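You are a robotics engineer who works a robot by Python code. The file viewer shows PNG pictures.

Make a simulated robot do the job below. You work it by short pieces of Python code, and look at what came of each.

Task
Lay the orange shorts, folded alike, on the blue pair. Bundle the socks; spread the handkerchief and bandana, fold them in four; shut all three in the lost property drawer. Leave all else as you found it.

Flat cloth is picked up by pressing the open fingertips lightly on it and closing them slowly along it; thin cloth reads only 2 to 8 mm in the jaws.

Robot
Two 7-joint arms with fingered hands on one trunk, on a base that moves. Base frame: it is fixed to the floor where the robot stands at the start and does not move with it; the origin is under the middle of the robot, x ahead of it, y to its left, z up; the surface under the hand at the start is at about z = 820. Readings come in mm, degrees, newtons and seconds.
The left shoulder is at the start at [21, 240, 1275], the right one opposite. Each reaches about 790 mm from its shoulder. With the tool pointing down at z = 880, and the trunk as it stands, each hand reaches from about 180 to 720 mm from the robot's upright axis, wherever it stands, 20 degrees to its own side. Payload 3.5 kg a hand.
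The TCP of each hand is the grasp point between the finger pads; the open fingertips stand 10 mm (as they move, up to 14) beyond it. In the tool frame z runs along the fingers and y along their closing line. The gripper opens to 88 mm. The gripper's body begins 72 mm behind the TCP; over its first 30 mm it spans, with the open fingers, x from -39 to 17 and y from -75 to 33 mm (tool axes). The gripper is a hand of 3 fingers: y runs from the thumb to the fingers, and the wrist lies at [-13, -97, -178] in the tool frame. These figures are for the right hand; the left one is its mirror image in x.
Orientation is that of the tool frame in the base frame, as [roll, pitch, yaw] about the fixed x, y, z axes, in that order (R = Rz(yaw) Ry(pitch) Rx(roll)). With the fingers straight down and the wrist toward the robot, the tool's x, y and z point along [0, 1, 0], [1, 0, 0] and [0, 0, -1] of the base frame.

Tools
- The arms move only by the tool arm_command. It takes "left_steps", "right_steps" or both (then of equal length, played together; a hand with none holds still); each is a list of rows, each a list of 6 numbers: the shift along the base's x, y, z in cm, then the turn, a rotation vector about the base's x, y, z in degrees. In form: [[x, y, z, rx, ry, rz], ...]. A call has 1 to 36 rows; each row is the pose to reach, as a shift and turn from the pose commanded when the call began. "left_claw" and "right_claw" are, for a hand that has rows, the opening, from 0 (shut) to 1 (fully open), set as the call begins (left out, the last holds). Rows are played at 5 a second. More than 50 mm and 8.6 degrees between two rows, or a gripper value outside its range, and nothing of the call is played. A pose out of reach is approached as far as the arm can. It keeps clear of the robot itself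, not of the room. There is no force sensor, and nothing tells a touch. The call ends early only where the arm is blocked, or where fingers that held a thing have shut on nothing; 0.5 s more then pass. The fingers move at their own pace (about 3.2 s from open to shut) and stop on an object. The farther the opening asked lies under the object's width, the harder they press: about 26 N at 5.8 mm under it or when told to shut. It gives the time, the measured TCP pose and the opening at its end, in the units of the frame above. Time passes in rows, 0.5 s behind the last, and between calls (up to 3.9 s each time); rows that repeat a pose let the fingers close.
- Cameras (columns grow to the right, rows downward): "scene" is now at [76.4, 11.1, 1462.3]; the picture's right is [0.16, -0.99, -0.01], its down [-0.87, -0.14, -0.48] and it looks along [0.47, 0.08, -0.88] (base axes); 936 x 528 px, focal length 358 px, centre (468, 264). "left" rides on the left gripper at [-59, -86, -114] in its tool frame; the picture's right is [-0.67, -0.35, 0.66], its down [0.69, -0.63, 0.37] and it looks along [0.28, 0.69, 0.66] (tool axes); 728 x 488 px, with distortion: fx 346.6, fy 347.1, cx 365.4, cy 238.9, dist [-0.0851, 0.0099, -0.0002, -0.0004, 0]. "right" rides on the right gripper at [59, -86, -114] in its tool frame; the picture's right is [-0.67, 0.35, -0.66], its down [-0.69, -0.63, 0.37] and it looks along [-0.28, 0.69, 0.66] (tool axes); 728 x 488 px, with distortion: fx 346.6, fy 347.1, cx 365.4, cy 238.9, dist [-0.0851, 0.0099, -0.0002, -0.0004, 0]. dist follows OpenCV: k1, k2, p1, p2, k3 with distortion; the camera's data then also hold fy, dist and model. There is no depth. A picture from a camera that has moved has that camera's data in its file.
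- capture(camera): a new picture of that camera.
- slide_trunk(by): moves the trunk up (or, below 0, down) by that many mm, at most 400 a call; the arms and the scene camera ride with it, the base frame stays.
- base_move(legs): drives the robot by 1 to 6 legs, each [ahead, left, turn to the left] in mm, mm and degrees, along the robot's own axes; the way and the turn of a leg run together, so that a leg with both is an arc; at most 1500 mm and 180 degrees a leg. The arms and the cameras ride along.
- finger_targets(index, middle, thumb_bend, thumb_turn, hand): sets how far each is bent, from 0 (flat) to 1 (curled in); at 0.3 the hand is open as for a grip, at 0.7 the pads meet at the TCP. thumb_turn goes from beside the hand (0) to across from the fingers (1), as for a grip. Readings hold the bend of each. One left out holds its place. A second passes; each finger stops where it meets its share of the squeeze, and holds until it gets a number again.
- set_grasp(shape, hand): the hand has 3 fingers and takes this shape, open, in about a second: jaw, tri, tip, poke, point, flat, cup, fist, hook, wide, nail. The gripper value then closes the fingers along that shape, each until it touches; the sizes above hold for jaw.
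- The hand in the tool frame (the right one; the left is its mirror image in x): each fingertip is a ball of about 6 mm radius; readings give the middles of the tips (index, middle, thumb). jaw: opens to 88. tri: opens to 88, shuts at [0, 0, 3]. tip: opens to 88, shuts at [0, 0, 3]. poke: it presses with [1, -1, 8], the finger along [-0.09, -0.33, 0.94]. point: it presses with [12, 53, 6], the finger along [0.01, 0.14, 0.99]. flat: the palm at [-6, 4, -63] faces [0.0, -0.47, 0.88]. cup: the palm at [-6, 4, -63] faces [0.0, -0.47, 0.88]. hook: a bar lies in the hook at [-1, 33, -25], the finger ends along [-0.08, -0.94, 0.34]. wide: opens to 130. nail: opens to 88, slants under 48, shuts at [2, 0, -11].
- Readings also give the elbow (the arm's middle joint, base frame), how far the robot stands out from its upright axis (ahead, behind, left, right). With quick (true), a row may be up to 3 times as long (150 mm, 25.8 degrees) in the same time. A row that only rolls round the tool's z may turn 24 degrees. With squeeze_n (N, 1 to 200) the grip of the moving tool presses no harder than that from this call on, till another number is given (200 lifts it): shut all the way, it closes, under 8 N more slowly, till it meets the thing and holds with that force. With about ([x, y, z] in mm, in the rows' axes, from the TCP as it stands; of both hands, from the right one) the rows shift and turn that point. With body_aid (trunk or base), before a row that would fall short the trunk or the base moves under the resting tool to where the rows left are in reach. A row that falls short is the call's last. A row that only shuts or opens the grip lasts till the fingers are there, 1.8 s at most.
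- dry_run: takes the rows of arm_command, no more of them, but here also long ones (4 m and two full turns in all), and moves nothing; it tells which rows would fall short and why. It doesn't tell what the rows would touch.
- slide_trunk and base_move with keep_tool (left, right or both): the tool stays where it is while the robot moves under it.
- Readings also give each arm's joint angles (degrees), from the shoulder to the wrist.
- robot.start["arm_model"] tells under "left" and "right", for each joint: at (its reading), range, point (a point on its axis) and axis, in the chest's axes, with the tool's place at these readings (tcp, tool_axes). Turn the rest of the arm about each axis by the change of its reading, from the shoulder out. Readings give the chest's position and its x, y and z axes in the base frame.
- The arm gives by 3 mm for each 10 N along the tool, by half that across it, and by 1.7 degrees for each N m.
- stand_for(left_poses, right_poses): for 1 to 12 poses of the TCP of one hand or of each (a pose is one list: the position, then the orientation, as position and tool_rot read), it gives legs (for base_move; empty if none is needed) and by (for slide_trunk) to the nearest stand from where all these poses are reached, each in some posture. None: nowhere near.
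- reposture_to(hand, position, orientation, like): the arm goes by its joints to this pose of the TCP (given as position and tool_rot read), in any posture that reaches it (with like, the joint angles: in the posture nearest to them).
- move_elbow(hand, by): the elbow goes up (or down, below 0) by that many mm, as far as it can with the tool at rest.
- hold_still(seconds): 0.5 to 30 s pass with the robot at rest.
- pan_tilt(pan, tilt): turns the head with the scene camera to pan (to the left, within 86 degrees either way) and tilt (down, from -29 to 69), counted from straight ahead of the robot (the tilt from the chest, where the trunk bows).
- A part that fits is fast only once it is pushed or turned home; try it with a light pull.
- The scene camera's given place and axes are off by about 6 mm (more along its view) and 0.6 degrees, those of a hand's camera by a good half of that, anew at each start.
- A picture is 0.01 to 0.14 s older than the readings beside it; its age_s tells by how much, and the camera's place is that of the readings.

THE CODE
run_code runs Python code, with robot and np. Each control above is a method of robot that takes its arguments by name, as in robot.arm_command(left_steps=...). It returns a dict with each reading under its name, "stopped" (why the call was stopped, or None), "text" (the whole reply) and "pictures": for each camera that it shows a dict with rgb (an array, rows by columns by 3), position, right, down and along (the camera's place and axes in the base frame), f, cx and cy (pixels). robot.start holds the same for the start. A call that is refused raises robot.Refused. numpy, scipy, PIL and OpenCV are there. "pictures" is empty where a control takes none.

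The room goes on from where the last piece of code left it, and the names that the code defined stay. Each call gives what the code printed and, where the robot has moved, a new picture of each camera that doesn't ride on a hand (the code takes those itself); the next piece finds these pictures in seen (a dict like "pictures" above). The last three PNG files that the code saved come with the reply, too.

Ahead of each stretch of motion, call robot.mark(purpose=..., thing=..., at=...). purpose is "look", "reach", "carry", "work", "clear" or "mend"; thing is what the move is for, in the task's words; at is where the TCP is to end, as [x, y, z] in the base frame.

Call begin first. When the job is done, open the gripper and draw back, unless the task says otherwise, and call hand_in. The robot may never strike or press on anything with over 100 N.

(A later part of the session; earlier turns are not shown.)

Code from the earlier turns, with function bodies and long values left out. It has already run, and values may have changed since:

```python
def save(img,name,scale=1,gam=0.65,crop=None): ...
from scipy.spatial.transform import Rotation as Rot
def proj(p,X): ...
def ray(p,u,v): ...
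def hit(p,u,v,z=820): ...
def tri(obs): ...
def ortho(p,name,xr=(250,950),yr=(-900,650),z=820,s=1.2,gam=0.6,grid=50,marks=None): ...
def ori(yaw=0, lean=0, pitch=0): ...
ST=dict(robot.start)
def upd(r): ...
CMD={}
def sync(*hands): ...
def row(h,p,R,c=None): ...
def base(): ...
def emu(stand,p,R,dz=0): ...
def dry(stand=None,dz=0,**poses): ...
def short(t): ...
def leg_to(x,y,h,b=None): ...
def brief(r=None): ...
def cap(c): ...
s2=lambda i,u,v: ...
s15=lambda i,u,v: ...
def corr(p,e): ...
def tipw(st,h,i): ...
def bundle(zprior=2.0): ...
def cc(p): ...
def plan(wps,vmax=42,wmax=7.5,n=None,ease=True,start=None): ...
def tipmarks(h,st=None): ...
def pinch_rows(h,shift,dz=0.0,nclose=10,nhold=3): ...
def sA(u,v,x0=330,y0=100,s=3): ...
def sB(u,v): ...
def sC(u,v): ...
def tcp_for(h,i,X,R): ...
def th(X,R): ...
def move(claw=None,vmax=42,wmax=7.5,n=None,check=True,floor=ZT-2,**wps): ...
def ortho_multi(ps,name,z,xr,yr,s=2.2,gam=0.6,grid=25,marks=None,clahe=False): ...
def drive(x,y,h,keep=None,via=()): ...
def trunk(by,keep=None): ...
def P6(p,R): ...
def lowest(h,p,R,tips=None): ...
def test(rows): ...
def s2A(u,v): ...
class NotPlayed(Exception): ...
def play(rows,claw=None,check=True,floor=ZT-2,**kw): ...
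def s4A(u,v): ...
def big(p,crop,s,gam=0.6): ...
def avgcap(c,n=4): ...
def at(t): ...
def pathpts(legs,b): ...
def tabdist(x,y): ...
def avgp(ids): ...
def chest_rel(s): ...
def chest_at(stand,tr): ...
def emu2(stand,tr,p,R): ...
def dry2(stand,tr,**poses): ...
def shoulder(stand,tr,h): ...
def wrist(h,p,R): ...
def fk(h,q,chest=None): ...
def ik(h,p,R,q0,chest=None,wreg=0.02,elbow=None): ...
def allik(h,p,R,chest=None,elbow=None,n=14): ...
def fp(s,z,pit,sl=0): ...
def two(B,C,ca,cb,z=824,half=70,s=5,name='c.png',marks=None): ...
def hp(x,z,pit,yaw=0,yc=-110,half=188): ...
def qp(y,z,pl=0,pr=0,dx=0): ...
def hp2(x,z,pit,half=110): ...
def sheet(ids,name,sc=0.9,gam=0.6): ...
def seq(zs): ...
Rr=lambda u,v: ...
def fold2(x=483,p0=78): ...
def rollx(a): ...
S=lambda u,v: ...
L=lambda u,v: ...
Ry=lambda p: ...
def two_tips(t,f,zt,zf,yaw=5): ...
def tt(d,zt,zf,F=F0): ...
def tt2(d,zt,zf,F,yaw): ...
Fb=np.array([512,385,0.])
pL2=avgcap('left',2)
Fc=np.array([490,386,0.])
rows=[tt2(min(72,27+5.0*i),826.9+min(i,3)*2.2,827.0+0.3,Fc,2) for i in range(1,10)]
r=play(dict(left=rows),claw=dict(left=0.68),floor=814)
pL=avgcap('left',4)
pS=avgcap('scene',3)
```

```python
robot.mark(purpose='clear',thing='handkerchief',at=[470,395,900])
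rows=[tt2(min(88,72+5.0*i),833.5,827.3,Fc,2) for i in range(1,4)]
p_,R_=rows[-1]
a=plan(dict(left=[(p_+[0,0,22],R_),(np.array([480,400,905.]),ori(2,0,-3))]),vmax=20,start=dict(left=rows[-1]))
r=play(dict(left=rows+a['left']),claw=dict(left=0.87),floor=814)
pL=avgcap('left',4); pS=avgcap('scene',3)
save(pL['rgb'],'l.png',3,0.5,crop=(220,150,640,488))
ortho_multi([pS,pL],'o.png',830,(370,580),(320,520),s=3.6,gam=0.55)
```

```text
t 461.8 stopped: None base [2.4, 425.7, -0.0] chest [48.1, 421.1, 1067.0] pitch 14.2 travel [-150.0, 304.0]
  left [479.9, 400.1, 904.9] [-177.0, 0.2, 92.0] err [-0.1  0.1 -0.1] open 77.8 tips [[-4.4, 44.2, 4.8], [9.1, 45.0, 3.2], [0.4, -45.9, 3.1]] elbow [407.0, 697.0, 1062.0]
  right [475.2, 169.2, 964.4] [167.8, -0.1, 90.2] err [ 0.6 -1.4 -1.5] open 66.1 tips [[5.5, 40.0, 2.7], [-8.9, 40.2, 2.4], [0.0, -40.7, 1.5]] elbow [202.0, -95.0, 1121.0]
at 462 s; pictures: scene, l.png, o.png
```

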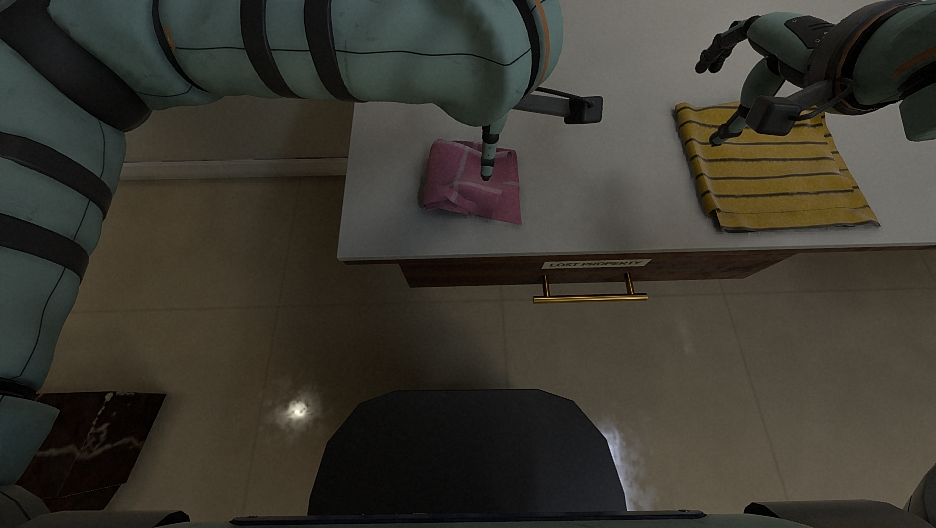

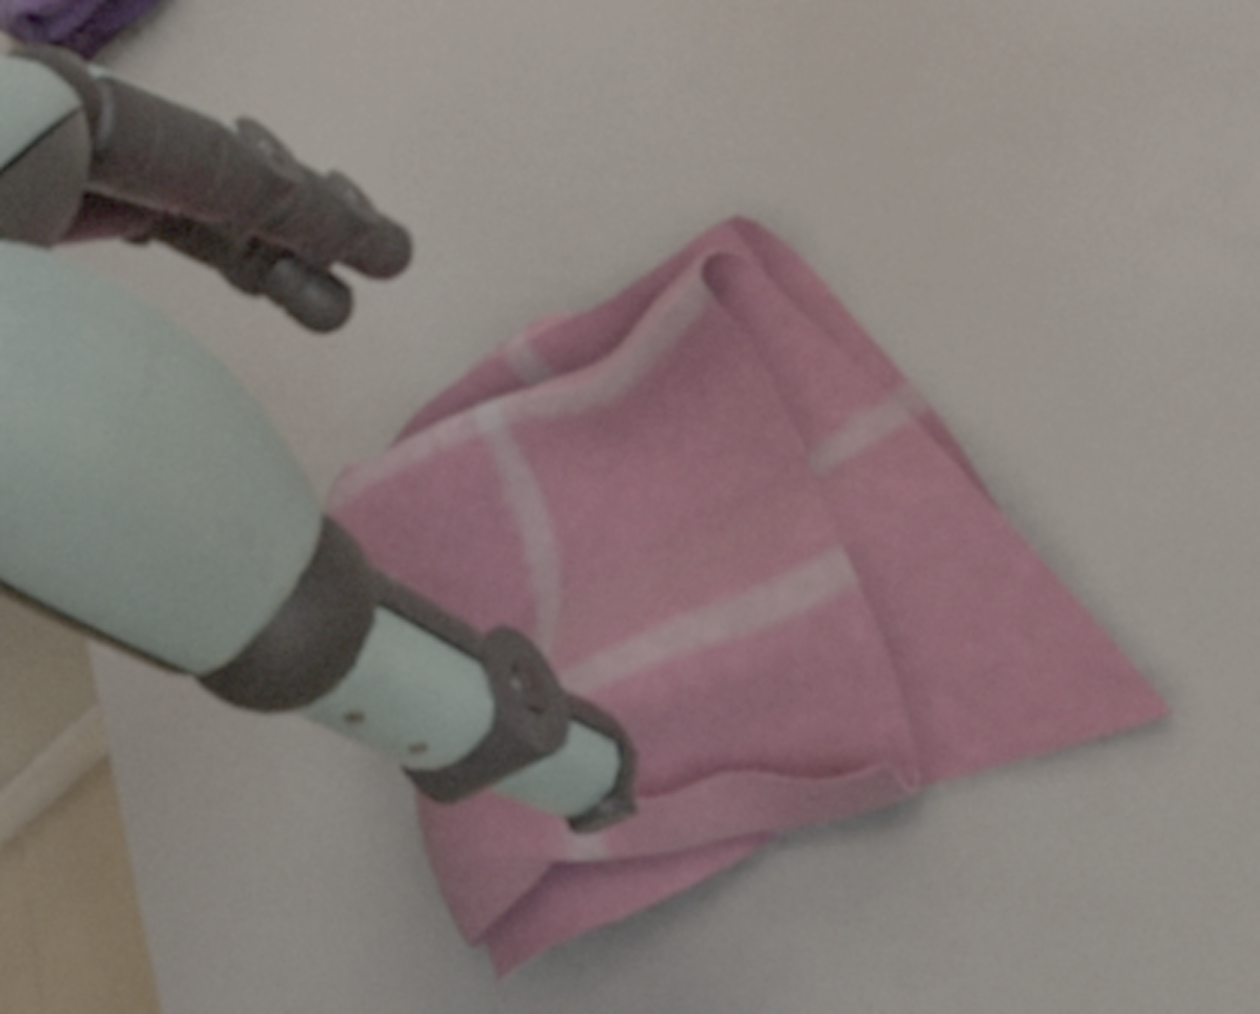

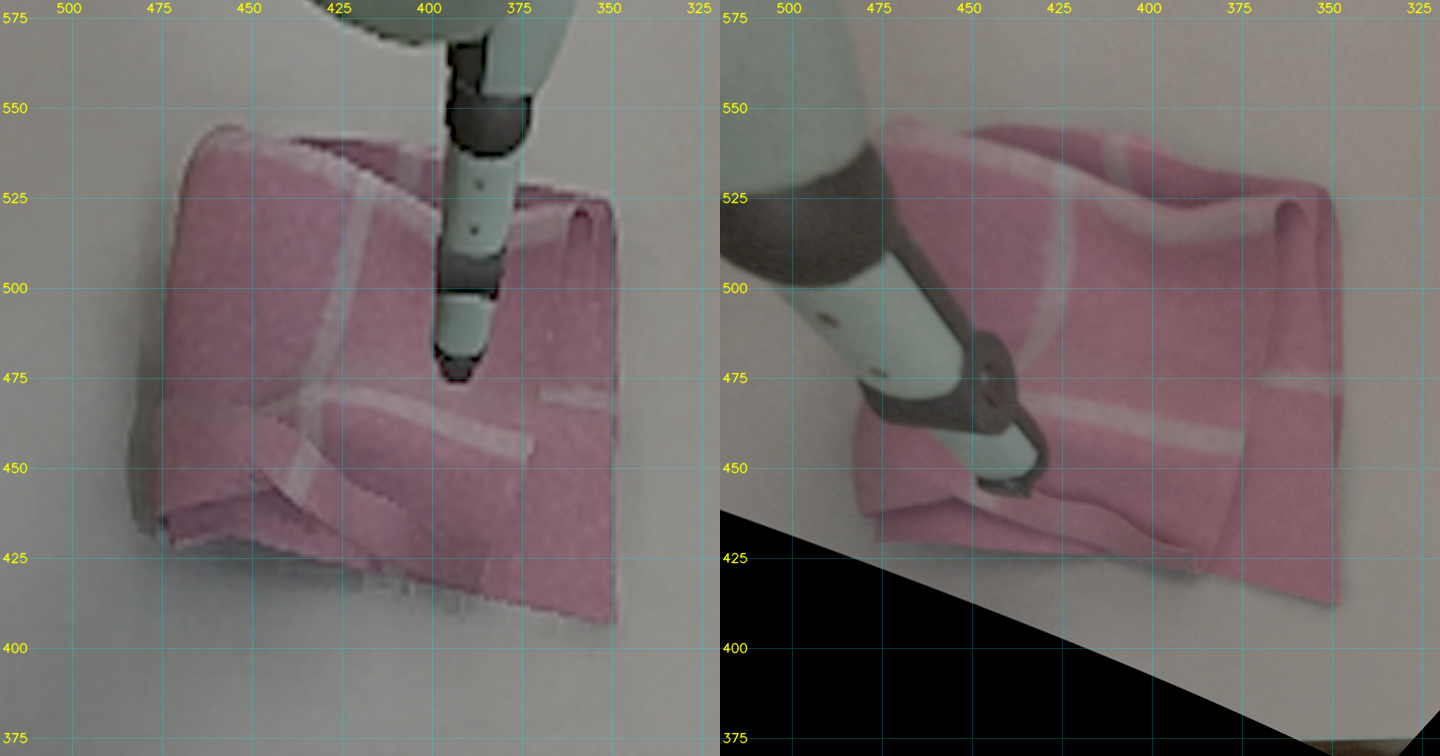

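```python
HK_S,HK_L=pS,pL
robot.mark(purpose='reach',thing='sock bundle',at=[856,495,835])
W=[(np.array([585,420,928.]),ori(1,0,-1)),(np.array([690,443,935.]),ori(0,0,0))]
q=np.array(ST['left_joint angles'])
for p,R in W:
    q,e,el=ik('left',p,R,q); print(np.round(p),np.round(q),round(e,1),np.round(el))
q,e,el=ik('left',np.array([694,443,830.]),ori(0,0,0),q); print(np.round(q),round(e,1),np.round(el))
r=move(left=W,vmax=40,claw=dict(left=1.0))
r=drive(165,478,0)
pL=avgcap('left',4); pS=avgcap('scene',3)
save(pL['rgb'],'l.png',1.8,0.5)
ortho_multi([pS,pL],'o.png',835,(760,960),(400,600),s=3.6,gam=0.55)
```

```text
[585. 420. 928.] [  95.   33.  -61.   94.   88. -114.  113.] 0.0 [ 408.  701. 1056.]
[690. 443. 935.] [ 98.  28. -59.  66.  79. -95.  84.] 0.0 [ 411.  673. 1063.]
[ 89.  25. -63.  63.  68. -83.  83.] 0.0 [ 405.  669. 1011.]
t 463.6 stopped: None base [2.4, 425.7, -0.0] chest [48.3, 421.1, 1067.4] pitch 14.2 travel [-150.0, 304.0]
  left [690.4, 443.6, 934.1] [-179.9, 0.0, 90.2] err [ 0.4  0.6 -0.9] open 82.5 tips [[-5.7, 49.6, 3.0], [9.0, 49.7, 3.0], [0.2, -49.5, 1.3]] elbow [408.0, 670.0, 1050.0]
  right [475.1, 169.2, 964.4] [167.8, -0.1, 90.2] err [ 0.5 -1.4 -1.5] open 66.1 tips [[5.5, 40.0, 2.7], [-8.9, 40.2, 2.4], [0.0, -40.7, 1.5]] elbow [201.0, -95.0, 1121.0]
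t 465.7 stopped: None base [163.9, 474.2, 0.2] chest [212.9, 474.2, 1067.4] pitch 14.2 travel [-150.0, 304.0]
  left [854.5, 495.8, 934.5] [-180.0, 0.0, 90.2] err [0. 0. 0.] open 82.5 tips [[-5.7, 49.6, 3.0], [9.0, 49.7, 3.0], [0.2, -49.5, 1.3]] elbow [573.0, 723.0, 1050.0]
  right [639.5, 222.2, 964.5] [167.8, -0.1, 90.2] err [0. 0. 0.] open 66.1 tips [[5.5, 40.0, 2.7], [-8.9, 40.2, 2.4], [0.0, -40.7, 1.5]] elbow [365.0, -42.0, 1121.0]
at 466 s; pictures: scene, l.png, o.png
```

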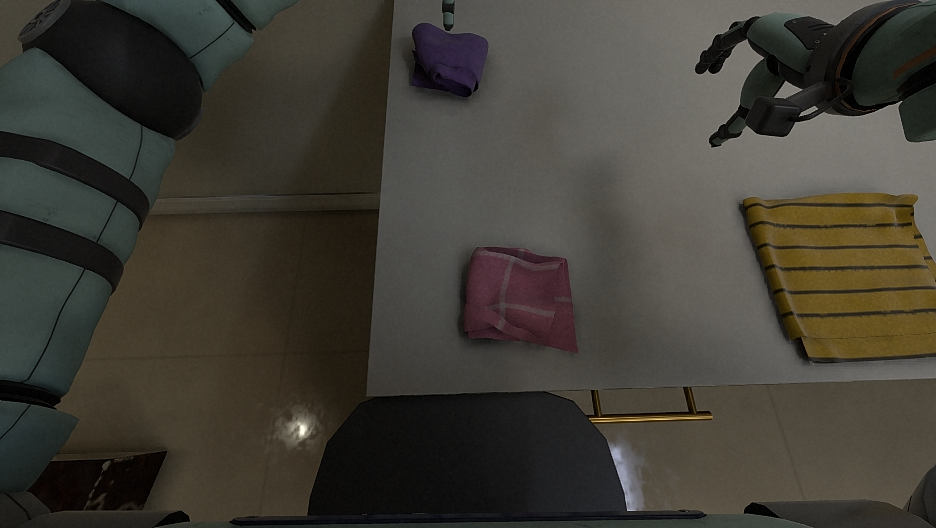

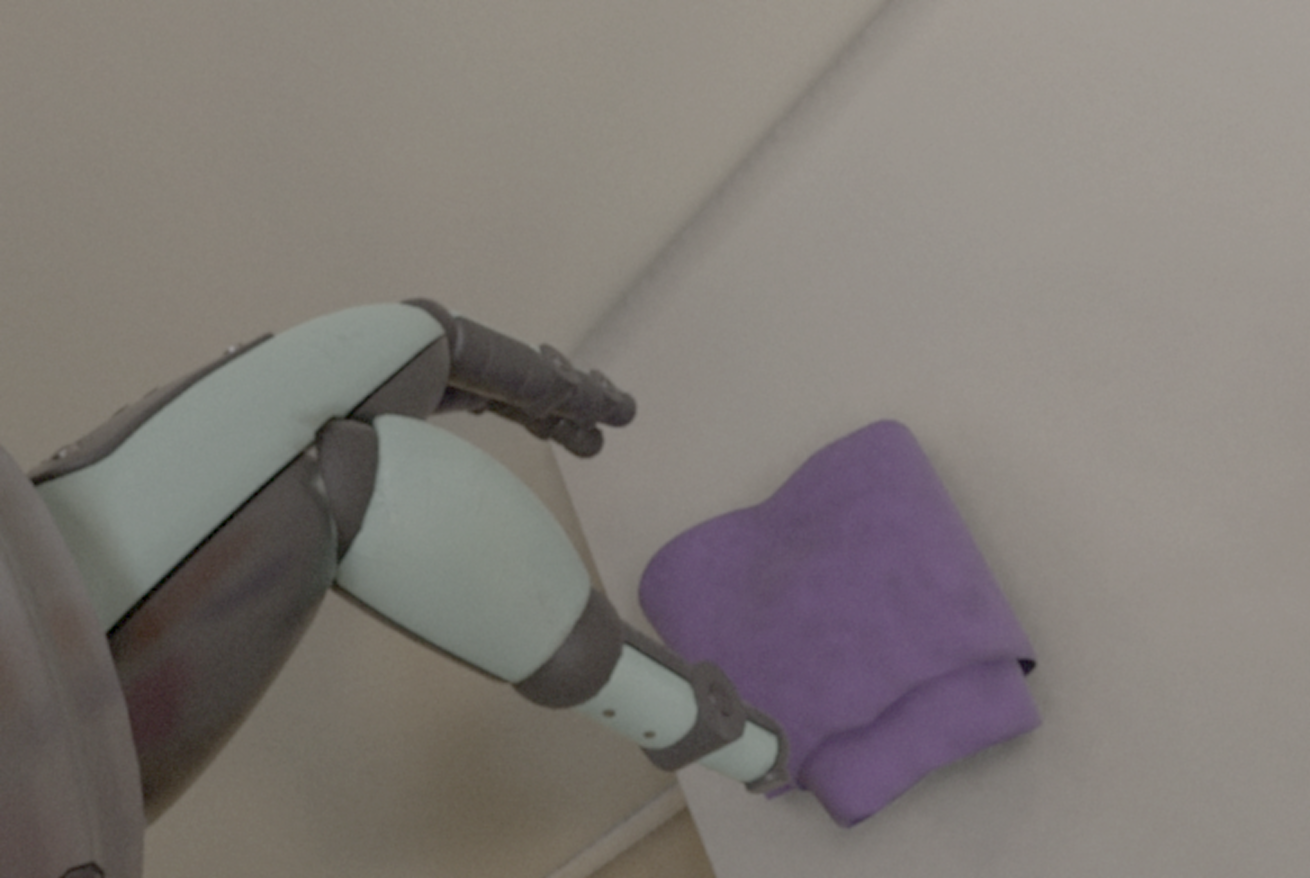

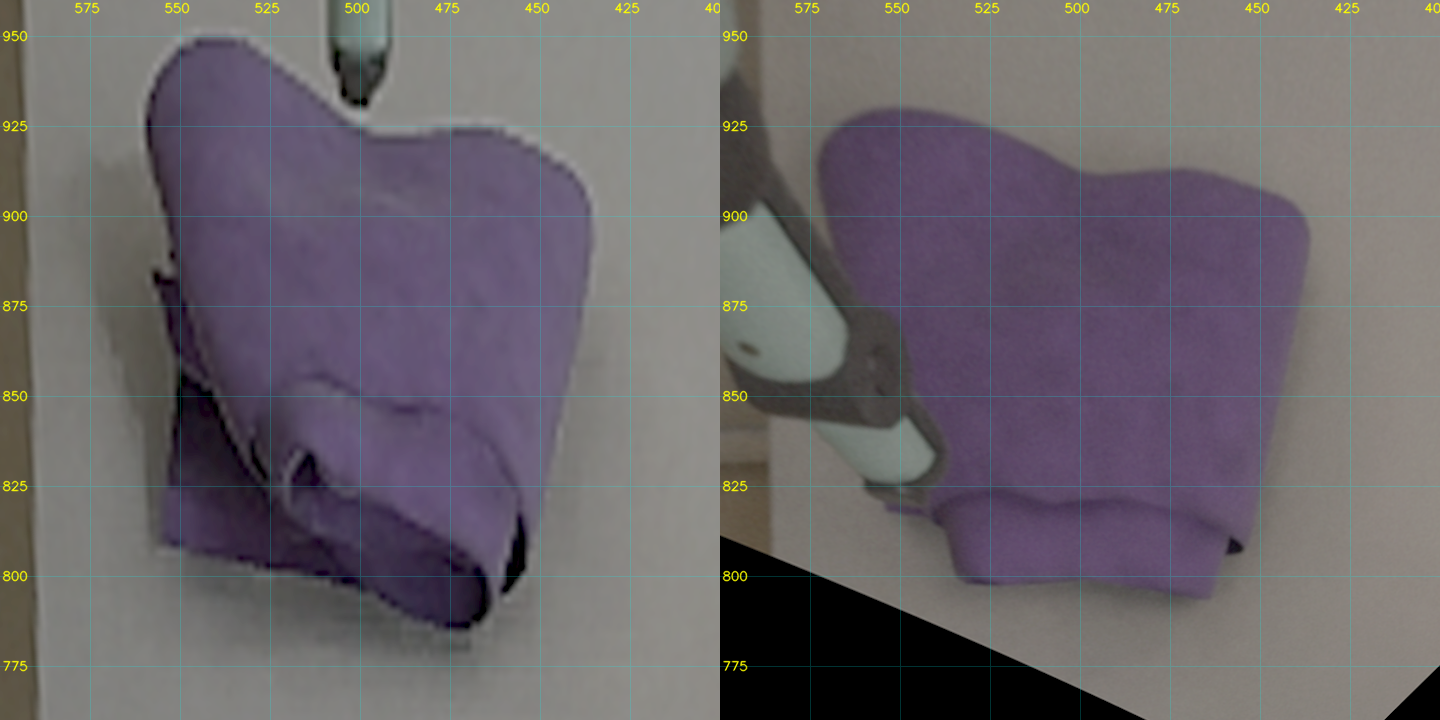

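```python
r=robot.set_grasp(shape='wide',hand='left'); upd(r); brief()
Rs=ori(-4,0,0)
r=move(left=[(np.array([852,491,890.]),Rs),(np.array([851,490,829.]),Rs)],vmax=22,claw=dict(left=0.93),floor=814)
pL=avgcap('left',3); pS=avgcap('scene',3)
save(pL['rgb'],'l.png',1.8,0.5); save(pS['rgb'],'s.png',6,0.55,crop=(370,0,530,120))
print(np.round(tipmarks('left'),1))
```

```text
t 466.6 stopped: None base [163.8, 474.2, 0.2] chest [212.8, 474.2, 1067.4] pitch 14.2 travel [-150.0, 304.0]
  left [854.9, 496.0, 934.1] [-180.0, 0.0, 90.3] err [ 0.4  0.2 -0.4] open 119.0 tips [[-4.6, 68.7, -7.5], [9.7, 69.6, -8.9], [1.0, -70.1, -11.9]] elbow [572.0, 723.0, 1050.0]
  right [639.7, 222.2, 964.2] [167.8, -0.1, 90.2] err [ 0.2  0.  -0.3] open 66.1 tips [[5.5, 40.0, 2.7], [-8.9, 40.2, 2.4], [0.0, -40.7, 1.5]] elbow [366.0, -42.0, 1121.0]
t 468.7 stopped: None base [163.8, 474.2, 0.2] chest [212.7, 474.2, 1067.4] pitch 14.2 travel [-150.0, 304.0]
  left [850.7, 490.2, 828.6] [-179.9, -0.2, 86.1] err [-0.3  0.2 -0.4] open 121.7 tips [[-4.8, 66.2, -8.1], [9.1, 67.6, -7.9], [-0.7, -67.1, -9.0]] elbow [562.0, 726.0, 993.0]
  right [639.6, 222.2, 964.3] [167.8, -0.1, 90.2] err [ 0.1  0.  -0.2] open 66.1 tips [[5.5, 40.0, 2.7], [-8.9, 40.2, 2.4], [0.0, -40.7, 1.5]] elbow [366.0, -42.0, 1121.0]
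[[916.4 480.9 836.6]
 [918.8 494.7 836.4]
 [783.7 494.  837.7]]
at 469 s; pictures: scene, l.png, s.png
```

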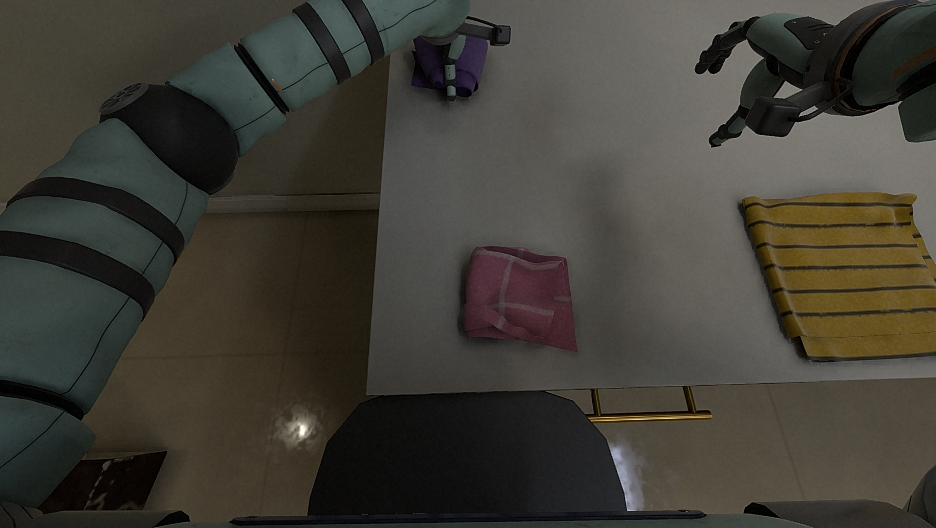

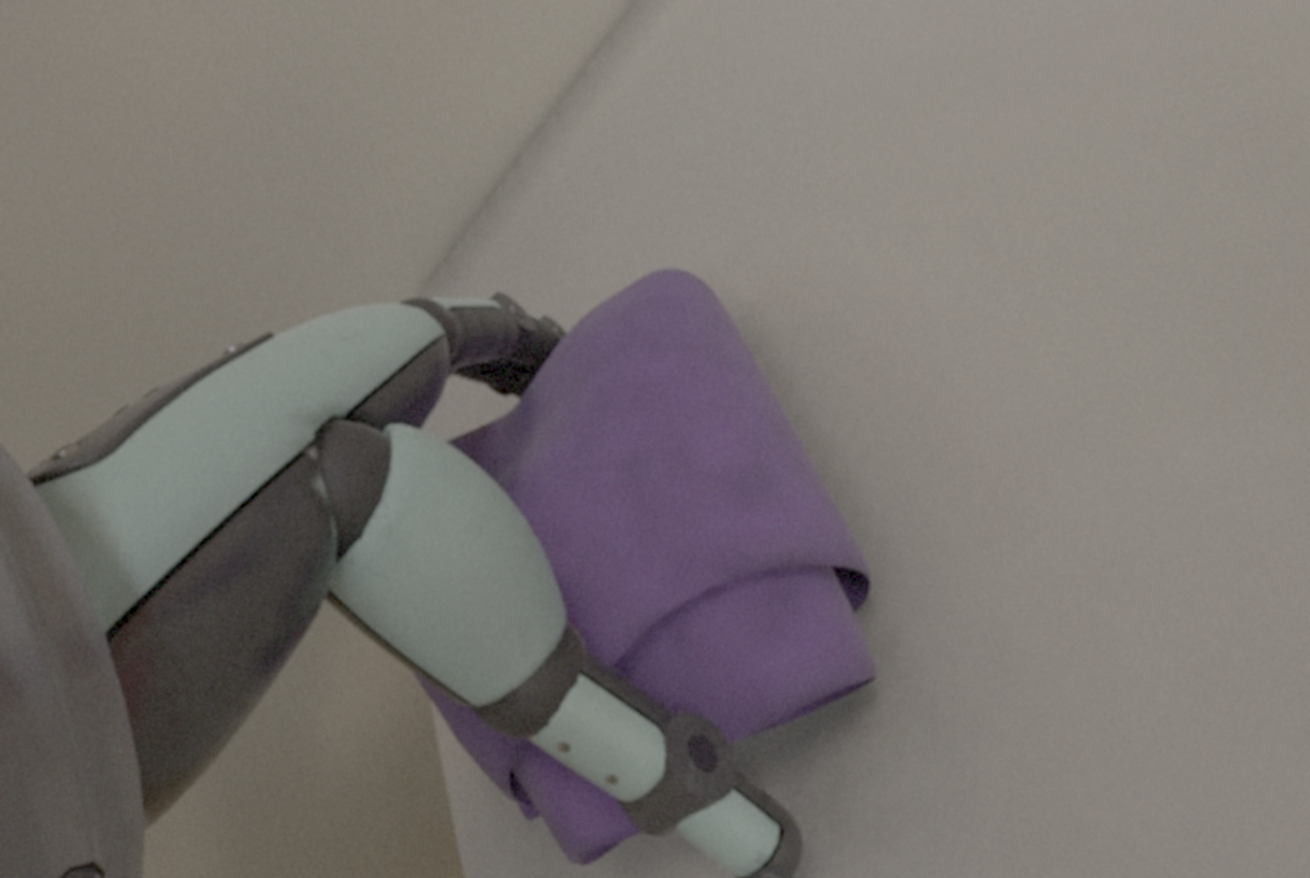

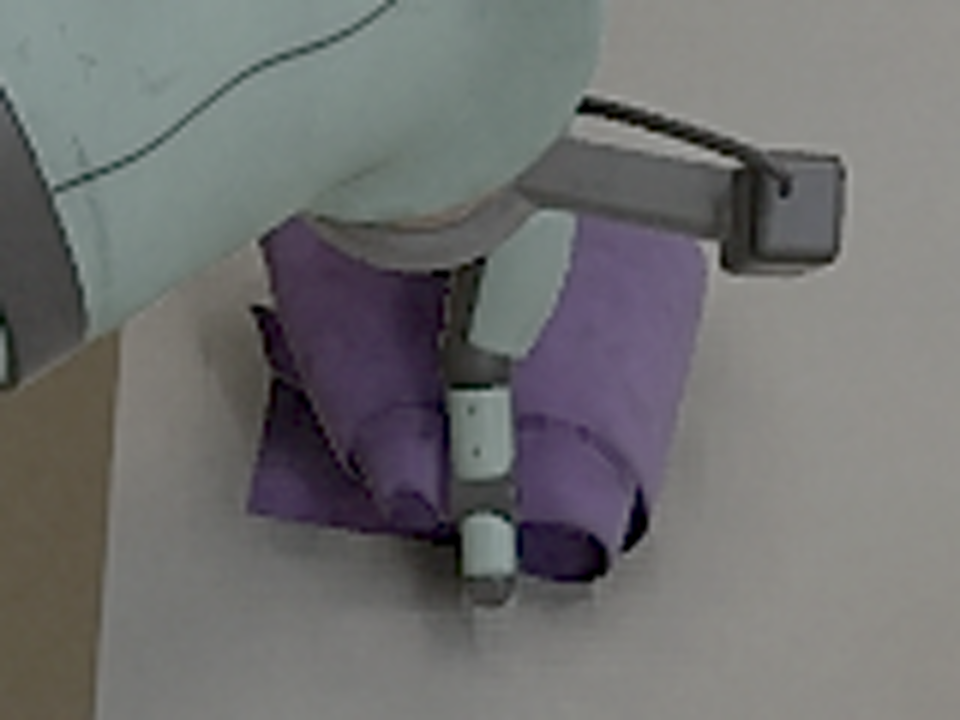

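```python
zs=[825,826,828.5,830.5,831.7,832.3,832.5,832.5,832.5,832.5,832.5,832.5,832.5,832.5,832.5,832.5]
r=play(dict(left=[(np.array([851,490,z]),Rs) for z in zs]),claw=dict(left=0),floor=808)
pL=avgcap('left',3); pS=avgcap('scene',3)
save(pL['rgb'],'l.png',1.8,0.5); save(pS['rgb'],'s.png',6,0.55,crop=(370,0,530,120))
```

```text
t 472.3 stopped: None base [163.8, 474.2, 0.2] chest [212.7, 474.2, 1067.4] pitch 14.2 travel [-150.0, 304.0]
  left [851.1, 490.4, 832.2] [-179.8, -0.2, 86.1] err [ 0.1  0.4 -0.3] open 31.2 tips [[-4.8, 18.1, 3.2], [9.0, 19.0, 3.5], [0.1, -26.5, 2.2]] elbow [563.0, 726.0, 995.0]
  right [639.6, 222.2, 964.3] [167.8, -0.1, 90.2] err [ 0.1  0.  -0.2] open 66.1 tips [[5.5, 40.0, 2.7], [-8.9, 40.2, 2.4], [0.0, -40.7, 1.5]] elbow [366.0, -42.0, 1121.0]
at 475 s; pictures: scene, l.png, s.png
```

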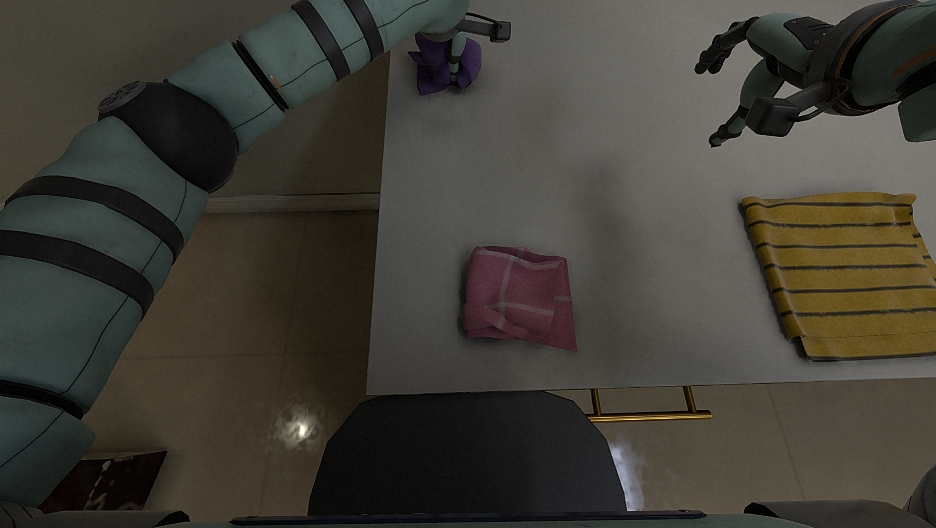

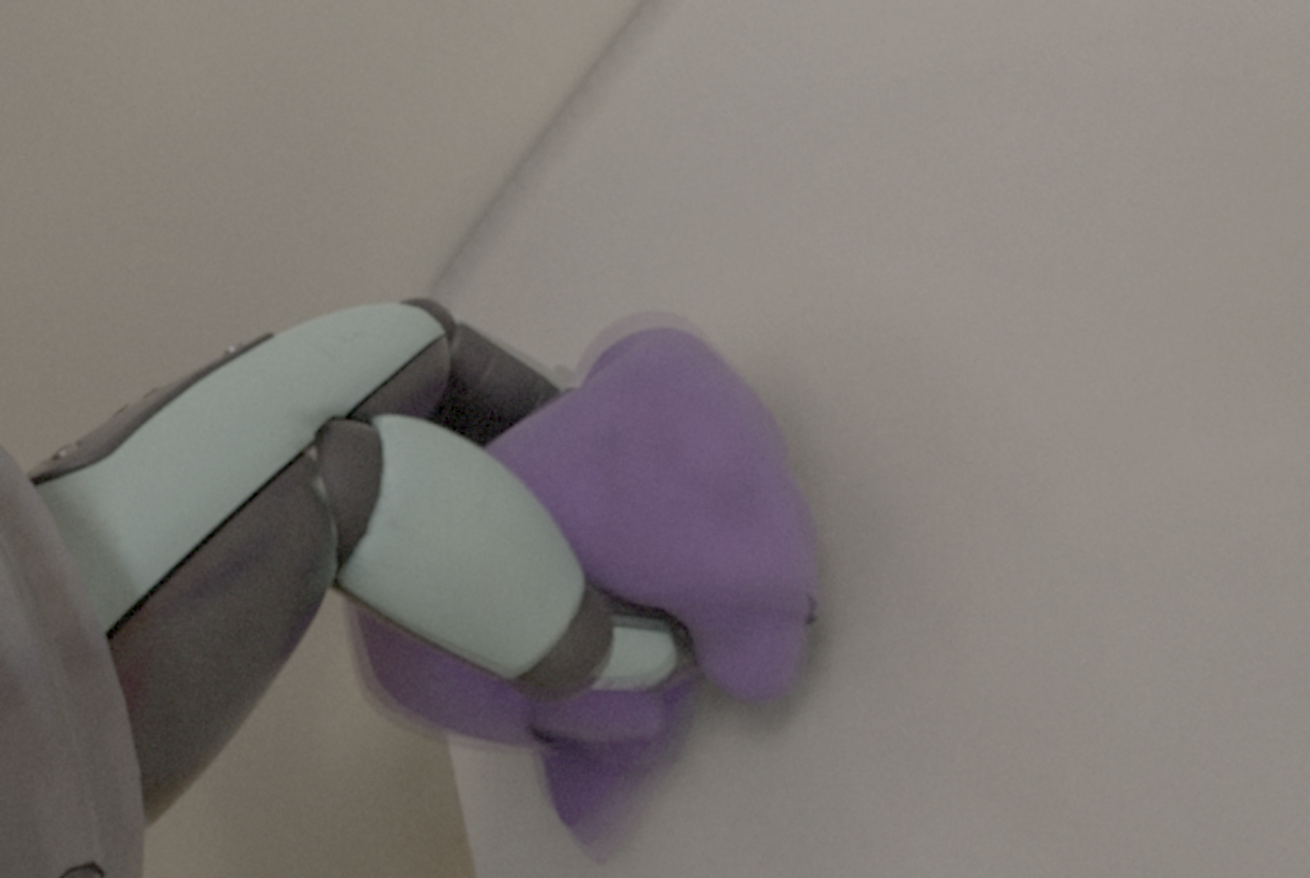

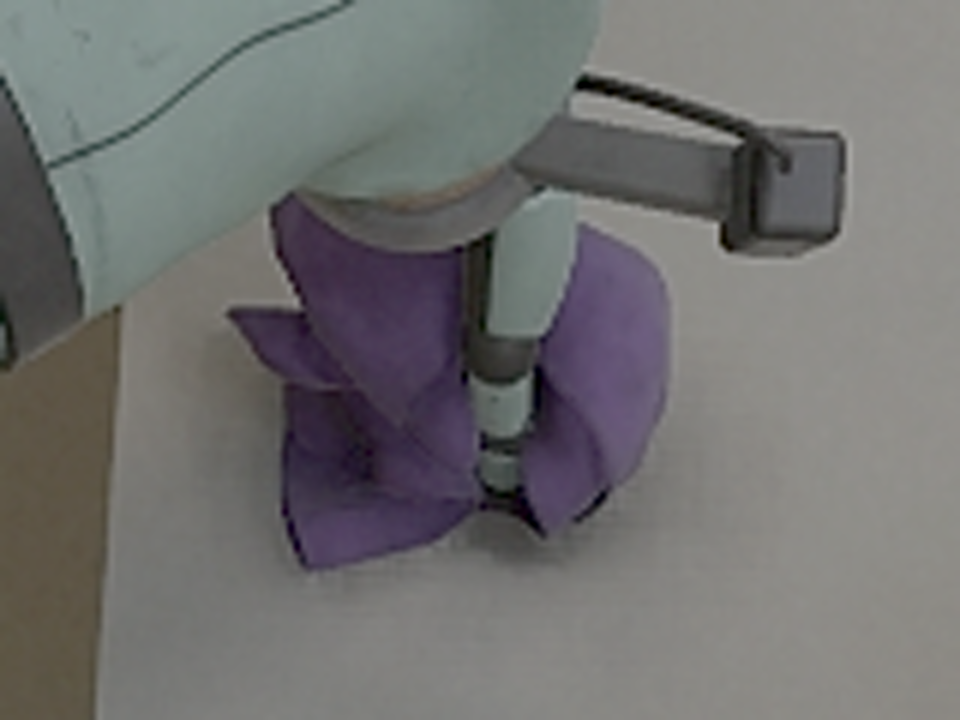

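```python
robot.mark(purpose='carry',thing='sock bundle, toward the lost property drawer',at=[470,490,950])
r=move(left=[(np.array([846,490,875.]),Rs),(np.array([810,490,930.]),ori(-3,0,4)),(np.array([770,490,950.]),ori(-2,0,8))],vmax=28)
pL=avgcap('left',2); pS=avgcap('scene',3)
save(pL['rgb'],'l.png',1.5,0.5)
# plan for the handle
def hookpose(bar,pit=60,yaw=1.3):
    R=ori(yaw,0,pit); return np.array(bar,float)-R.apply([-1,33,-25]),R
for st in [(-135,478,0),(-160,478,0),(-135,420,0),(-190,478,0)]:
  for pit in (50,60):
    P=[hookpose(b,pit) for b in [(300,235,860),(330,235,770),(339,235,755),(339,235,720),(200,232,720),(40,228,720)]]
    print(st,pit,[int(np.linalg.norm(wrist('right',p,R)-shoulder(st,-200,'right'))) for p,R in P],np.round(wrist('right',*P[-1])),dry2(st,-200,right=P))
```

```text
t 476.8 stopped: None base [163.8, 474.2, 0.2] chest [212.9, 474.3, 1066.7] pitch 14.2 travel [-150.0, 304.0]
  left [769.7, 490.3, 949.6] [172.2, 0.0, 87.9] err [-0.3  0.3 -0.4] open 0.0 tips [[-4.7, 0.1, 3.2], [8.9, 0.0, 4.1], [0.5, -20.9, 2.0]] elbow [565.0, 774.0, 1040.0]
  right [639.8, 222.2, 964.2] [167.8, -0.1, 90.1] err [ 0.3  0.  -0.3] open 66.1 tips [[5.5, 40.0, 2.7], [-8.9, 40.2, 2.4], [0.0, -40.7, 1.5]] elbow [366.0, -42.0, 1120.0]
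(-135, 478, 0) 50 [249, 340, 357, 388, 343, 358] [-160.  211.  719.] right hand would fall short: row 1, 2, 3, 4, 5, 6 (row 1: joint 4 at its end (1 is at the shoulder); short by 142.0 mm and 34.0 degrees; another posture of the arm reaches the last pose
(-135, 478, 0) 60 [279, 372, 389, 420, 378, 390] [-157.  212.  684.] right hand would fall short: row 1, 2, 3, 4, 5, 6 (row 1: joint 4 at its end (1 is at the shoulder); short by 142.0 mm and 45.0 degrees; another posture of the arm reaches the last pose
(-160, 478, 0) 50 [264, 354, 371, 400, 348, 351] [-160.  211.  719.] right hand would fall short: row 1, 2, 3 (row 1: joint 4 at its end (1 is at the shoulder); short by 136.0 mm and 34.0 degrees; another posture of the arm reaches the last pose
(-160, 478, 0) 60 [293, 384, 402, 432, 382, 384] [-157.  212.  684.] right hand would fall short: row 1, 2, 3, 4, 5, 6 (row 1: joint 4 at its end (1 is at the shoulder); short by 135.0 mm and 44.0 degrees; another posture of the arm reaches the last pose
(-135, 420, 0) 50 [251, 341, 359, 389, 344, 358] [-160.  211.  719.] right hand would fall short: row 1, 2, 3, 4, 5, 6 (row 1: joint 4 at its end (1 is at the shoulder); short by 155.0 mm and 34.0 degrees; the last pose is in reach with the trunk moved by -150.0 mm
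(-135, 420, 0) 60 [281, 373, 390, 421, 379, 391] [-157.  212.  684.] right hand would fall short: row 1, 2, 3, 4, 5, 6 (row 1: joint 4 at its end (1 is at the shoulder); short by 155.0 mm and 45.0 degrees; no clear posture reaches the last pose from here; it does with the base 71.0 mm ahead and 71.0 to the left; it does with the tool turned by [0.0, 15.0, 0.0] degrees about the base axes
(-190, 478, 0) 50 [285, 372, 389, 417, 355, 345] [-160.  211.  719.] right hand would fall short: row 1, 2 (row 1: joint 4 at its end (1 is at the shoulder); short by 128.0 mm and 32.0 degrees; another posture of the arm reaches the last pose
(-190, 478, 0) 60 [312, 401, 419, 447, 389, 379] [-157.  212.  684.] right hand would fall short: row 1, 2 (row 1: joint 4 at its end (1 is at the shoulder); short by 134.0 mm and 43.0 degrees; another posture of the arm reaches the last pose
at 477 s; pictures: scene, l.png
```

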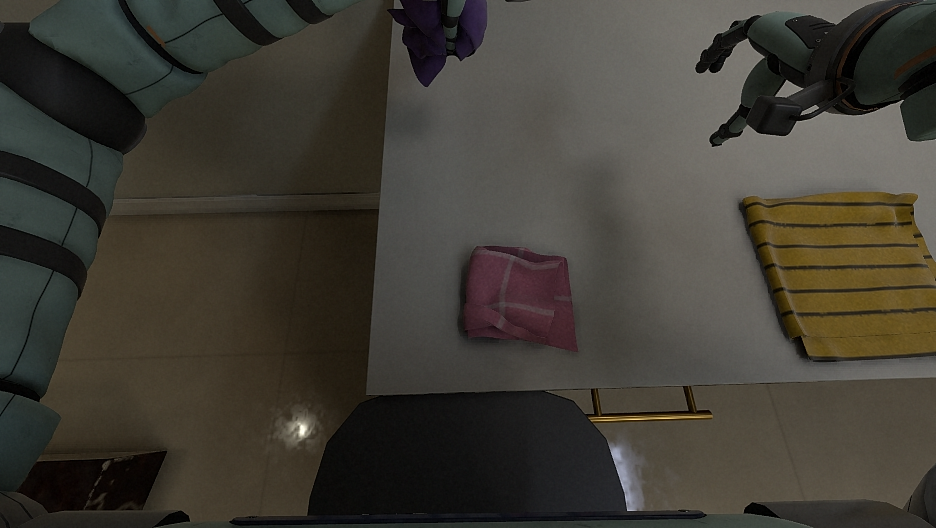

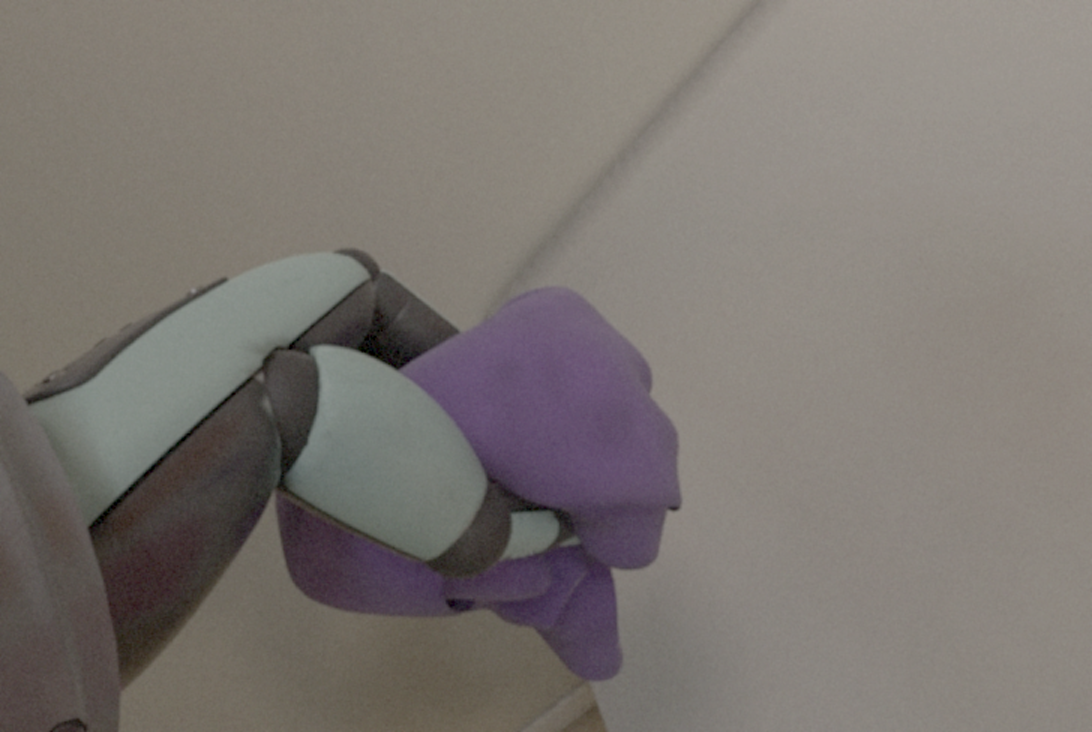

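```python
def rides(h,st):
    p,R=CMD[h]; b=base(); Rz=Rot.from_euler('z',st[2]-b[2],degrees=True)
    return Rz.apply(p-[b[0],b[1],0])+[st[0],st[1],0],Rz*R
def chain(h,P,st,tr,q=None):
    q=np.array(ST[h+'_joint angles']) if q is None else q
    for p,R in P:
        q,e,el=ik(h,p,R,q,chest_at(st,tr)); print('   ',np.round(p),np.round(q),round(e,1),'elbow',np.round(el),'wrist',np.round(wrist(h,p,R)))
    return q
for st in [(-170,478,0),(-200,478,0),(-200,450,0)]:
  for pit in (55,):
    s=rides('right',st)
    P=[(np.array([s[0][0]+12,232,880.]),ori(1,0,22)),(np.array([325,235,800.]),ori(1,0,38))]+[hookpose(b,pit) for b in [(335,235,762),(339,235,720),(240,233,720),(140,231,720),(40,228,720)]]
    rows=plan(dict(right=P),vmax=40,start=dict(right=s))
    print(st,pit,len(rows['right']),dry2(st,-200,**rows))
    chain('right',P,st,-200)
```

```text
(-170, 478, 0) 55 20 every row is in reach
    [317. 232. 880.] [ 49.  86. -46. 144.  42. -82. 109.] 0.0 elbow [  41.  -41. 1049.] wrist [ 160.  216. 1009.]
    [325. 235. 800.] [ 35.  74. -57. 135.  -5. -79. 121.] 0.0 elbow [ 26. -31. 965.] wrist [139. 219. 881.]
    [337. 236. 721.] [ 31.  60. -69. 111. -42. -82. 144.] 0.0 elbow [ 22.   3. 895.] wrist [135. 218. 743.]
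    [341. 236. 679.] [ 31.  55. -71. 101. -46. -81. 149.] 0.0 elbow [ 24.  21. 874.] wrist [139. 218. 701.]
    [242. 234. 679.] [ 19.  58. -73. 112. -52. -91. 151.] 0.0 elbow [-32.   1. 876.] wrist [ 40. 216. 701.]
    [142. 232. 679.] [   7.   60.  -77.  116.  -60. -102.  155.] 0.0 elbow [-88.  -7. 881.] wrist [-60. 214. 701.]
    [ 42. 229. 679.] [  -4.   59.  -82.  114.  -68. -112.  162.] 0.0 elbow [-144.   -5.  889.] wrist [-160.  211.  701.]
(-200, 478, 0) 55 20 every row is in reach
    [287. 232. 880.] [ 49.  86. -46. 144.  42. -82. 109.] 0.0 elbow [  11.  -41. 1049.] wrist [ 130.  216. 1009.]
    [325. 235. 800.] [ 38.  72. -57. 130.  -3. -75. 119.] 0.0 elbow [ 10. -24. 962.] wrist [139. 219. 881.]
    [337. 236. 721.] [ 34.  58. -68. 107. -41. -78. 143.] 0.0 elbow [  6.  11. 894.] wrist [135. 218. 743.]
    [341. 236. 679.] [ 34.  53. -70.  97. -46. -77. 149.] 0.0 elbow [  9.  29. 873.] wrist [139. 218. 701.]
    [242. 234. 679.] [ 22.  57. -72. 109. -50. -88. 150.] 0.0 elbow [-48.   6. 875.] wrist [ 40. 216. 701.]
    [142. 232. 679.] [ 10.  60. -75. 116. -58. -98. 153.] 0.0 elbow [-104.   -6.  880.] wrist [-60. 214. 701.]
    [ 42. 229. 679.] [  -2.   59.  -80.  116.  -66. -108.  159.] 0.0 elbow [-160.   -7.  887.] wrist [-160.  211.  701.]
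(-200, 450, 0) 55 20 right hand would fall short: row 17, 18, 19, 20 (row 17: the arm would meet the robot's body; short by 28.0 mm and 0.0 degrees; the last pose is in reach with the trunk moved by -50.0 mm
    [287. 232. 880.] [ 45.  74. -38. 144.  47. -95. 106.] 0.1 elbow [ 30. -52. 990.] wrist [ 130.  216. 1009.]
    [325. 235. 800.] [ 37.  65. -54. 130.  -1. -79. 113.] 0.0 elbow [ 15. -35. 929.] wrist [139. 219. 881.]
    [337. 236. 721.] [ 34.  54. -66. 107. -40. -78. 139.] 0.0 elbow [  9.  -2. 876.] wrist [135. 218. 743.]
    [341. 236. 679.] [ 34.  49. -69.  97. -46. -77. 145.] 0.0 elbow [ 11.  16. 858.] wrist [139. 218. 701.]
    [242. 234. 679.] [ 22.  53. -71. 109. -50. -87. 145.] 0.0 elbow [-47.  -8. 857.] wrist [ 40. 216. 701.]
    [142. 232. 679.] [ 10.  55. -75. 116. -58. -97. 148.] 0.0 elbow [-105.  -19.  861.] wrist [-60. 214. 701.]
    [ 42. 229. 679.] [  -1.   55.  -80.  116.  -67. -107.  154.] 0.0 elbow [-163.  -21.  869.] wrist [-160.  211.  701.]
at 477 s; pictures: scene
```

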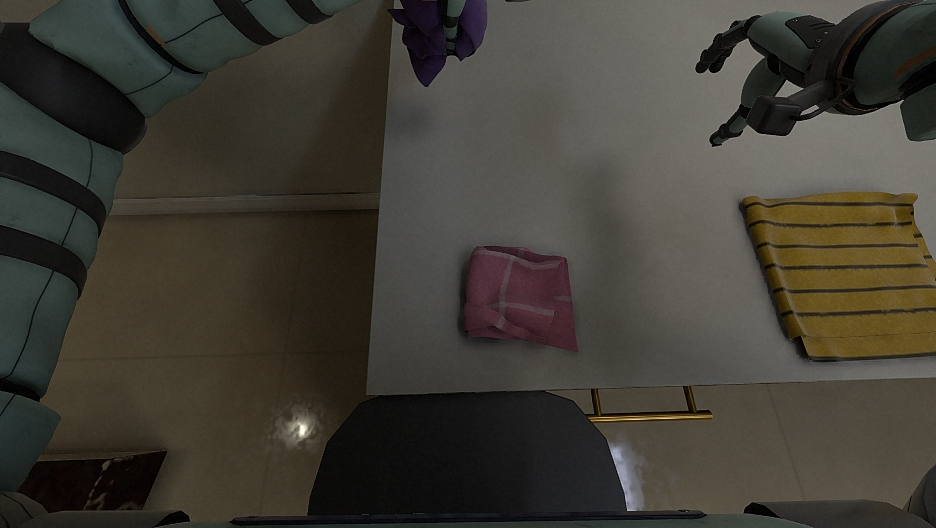

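```python
robot.mark(purpose='reach',thing='lost property drawer handle',at=[341,236,679])
r=drive(-170,480,0)
r=robot.set_grasp(shape='hook',hand='right'); upd(r)
P=[(np.array([317,232,880.]),ori(1,0,22)),(np.array([323,235,800.]),ori(1,0,38)),hookpose((330,235,768),55)]
r=move(right=P,vmax=38,floor=None)
pR=avgcap('right',3); pS=avgcap('scene',3)
save(pR['rgb'],'r.png',1.8,0.5)
print(np.round(tipmarks('right'),1),ST['right_bend'])
```

```text
t 479.9 stopped: None base [-164.4, 479.6, 0.3] chest [-116.2, 480.2, 1066.7] pitch 14.3 travel [-150.0, 305.0]
  left [441.3, 498.0, 949.7] [172.0, -0.1, 88.0] err [0. 0. 0.] open 0.0 tips [[-4.7, 0.1, 3.2], [8.9, 0.0, 4.1], [0.5, -20.9, 2.0]] elbow [235.0, 780.0, 1040.0]
  right [311.6, 229.4, 964.0] [167.9, -0.1, 90.3] err [0. 0. 0.] open 66.1 tips [[5.5, 40.0, 2.7], [-8.9, 40.2, 2.4], [0.0, -40.7, 1.5]] elbow [38.0, -36.0, 1120.0]
t 484.8 stopped: None base [-164.3, 479.6, 0.3] chest [-116.7, 480.8, 1066.4] pitch 14.2 travel [-150.0, 305.0]
  left [441.1, 498.5, 949.8] [172.0, -0.1, 88.0] err [-0.2  0.5  0.1] open 0.0 tips [[-4.7, 0.1, 3.2], [8.9, 0.0, 4.1], [0.5, -20.9, 2.0]] elbow [235.0, 780.0, 1039.0]
  right [331.3, 237.0, 727.6] [125.1, 0.1, 91.0] err [-0.2  1.   1. ] open 40.0 tips [[7.3, 27.6, -14.0], [-8.8, 30.6, -8.5], [41.6, 41.7, -35.3]] elbow [-144.0, 134.0, 782.0]
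[[335.6 244.4 758.2]
 [342.1 228.4 757.5]
 [325.7 278.6 781.9]] [0.59, 0.53, 0.34, 0.13]
at 489 s; pictures: scene, r.png
```

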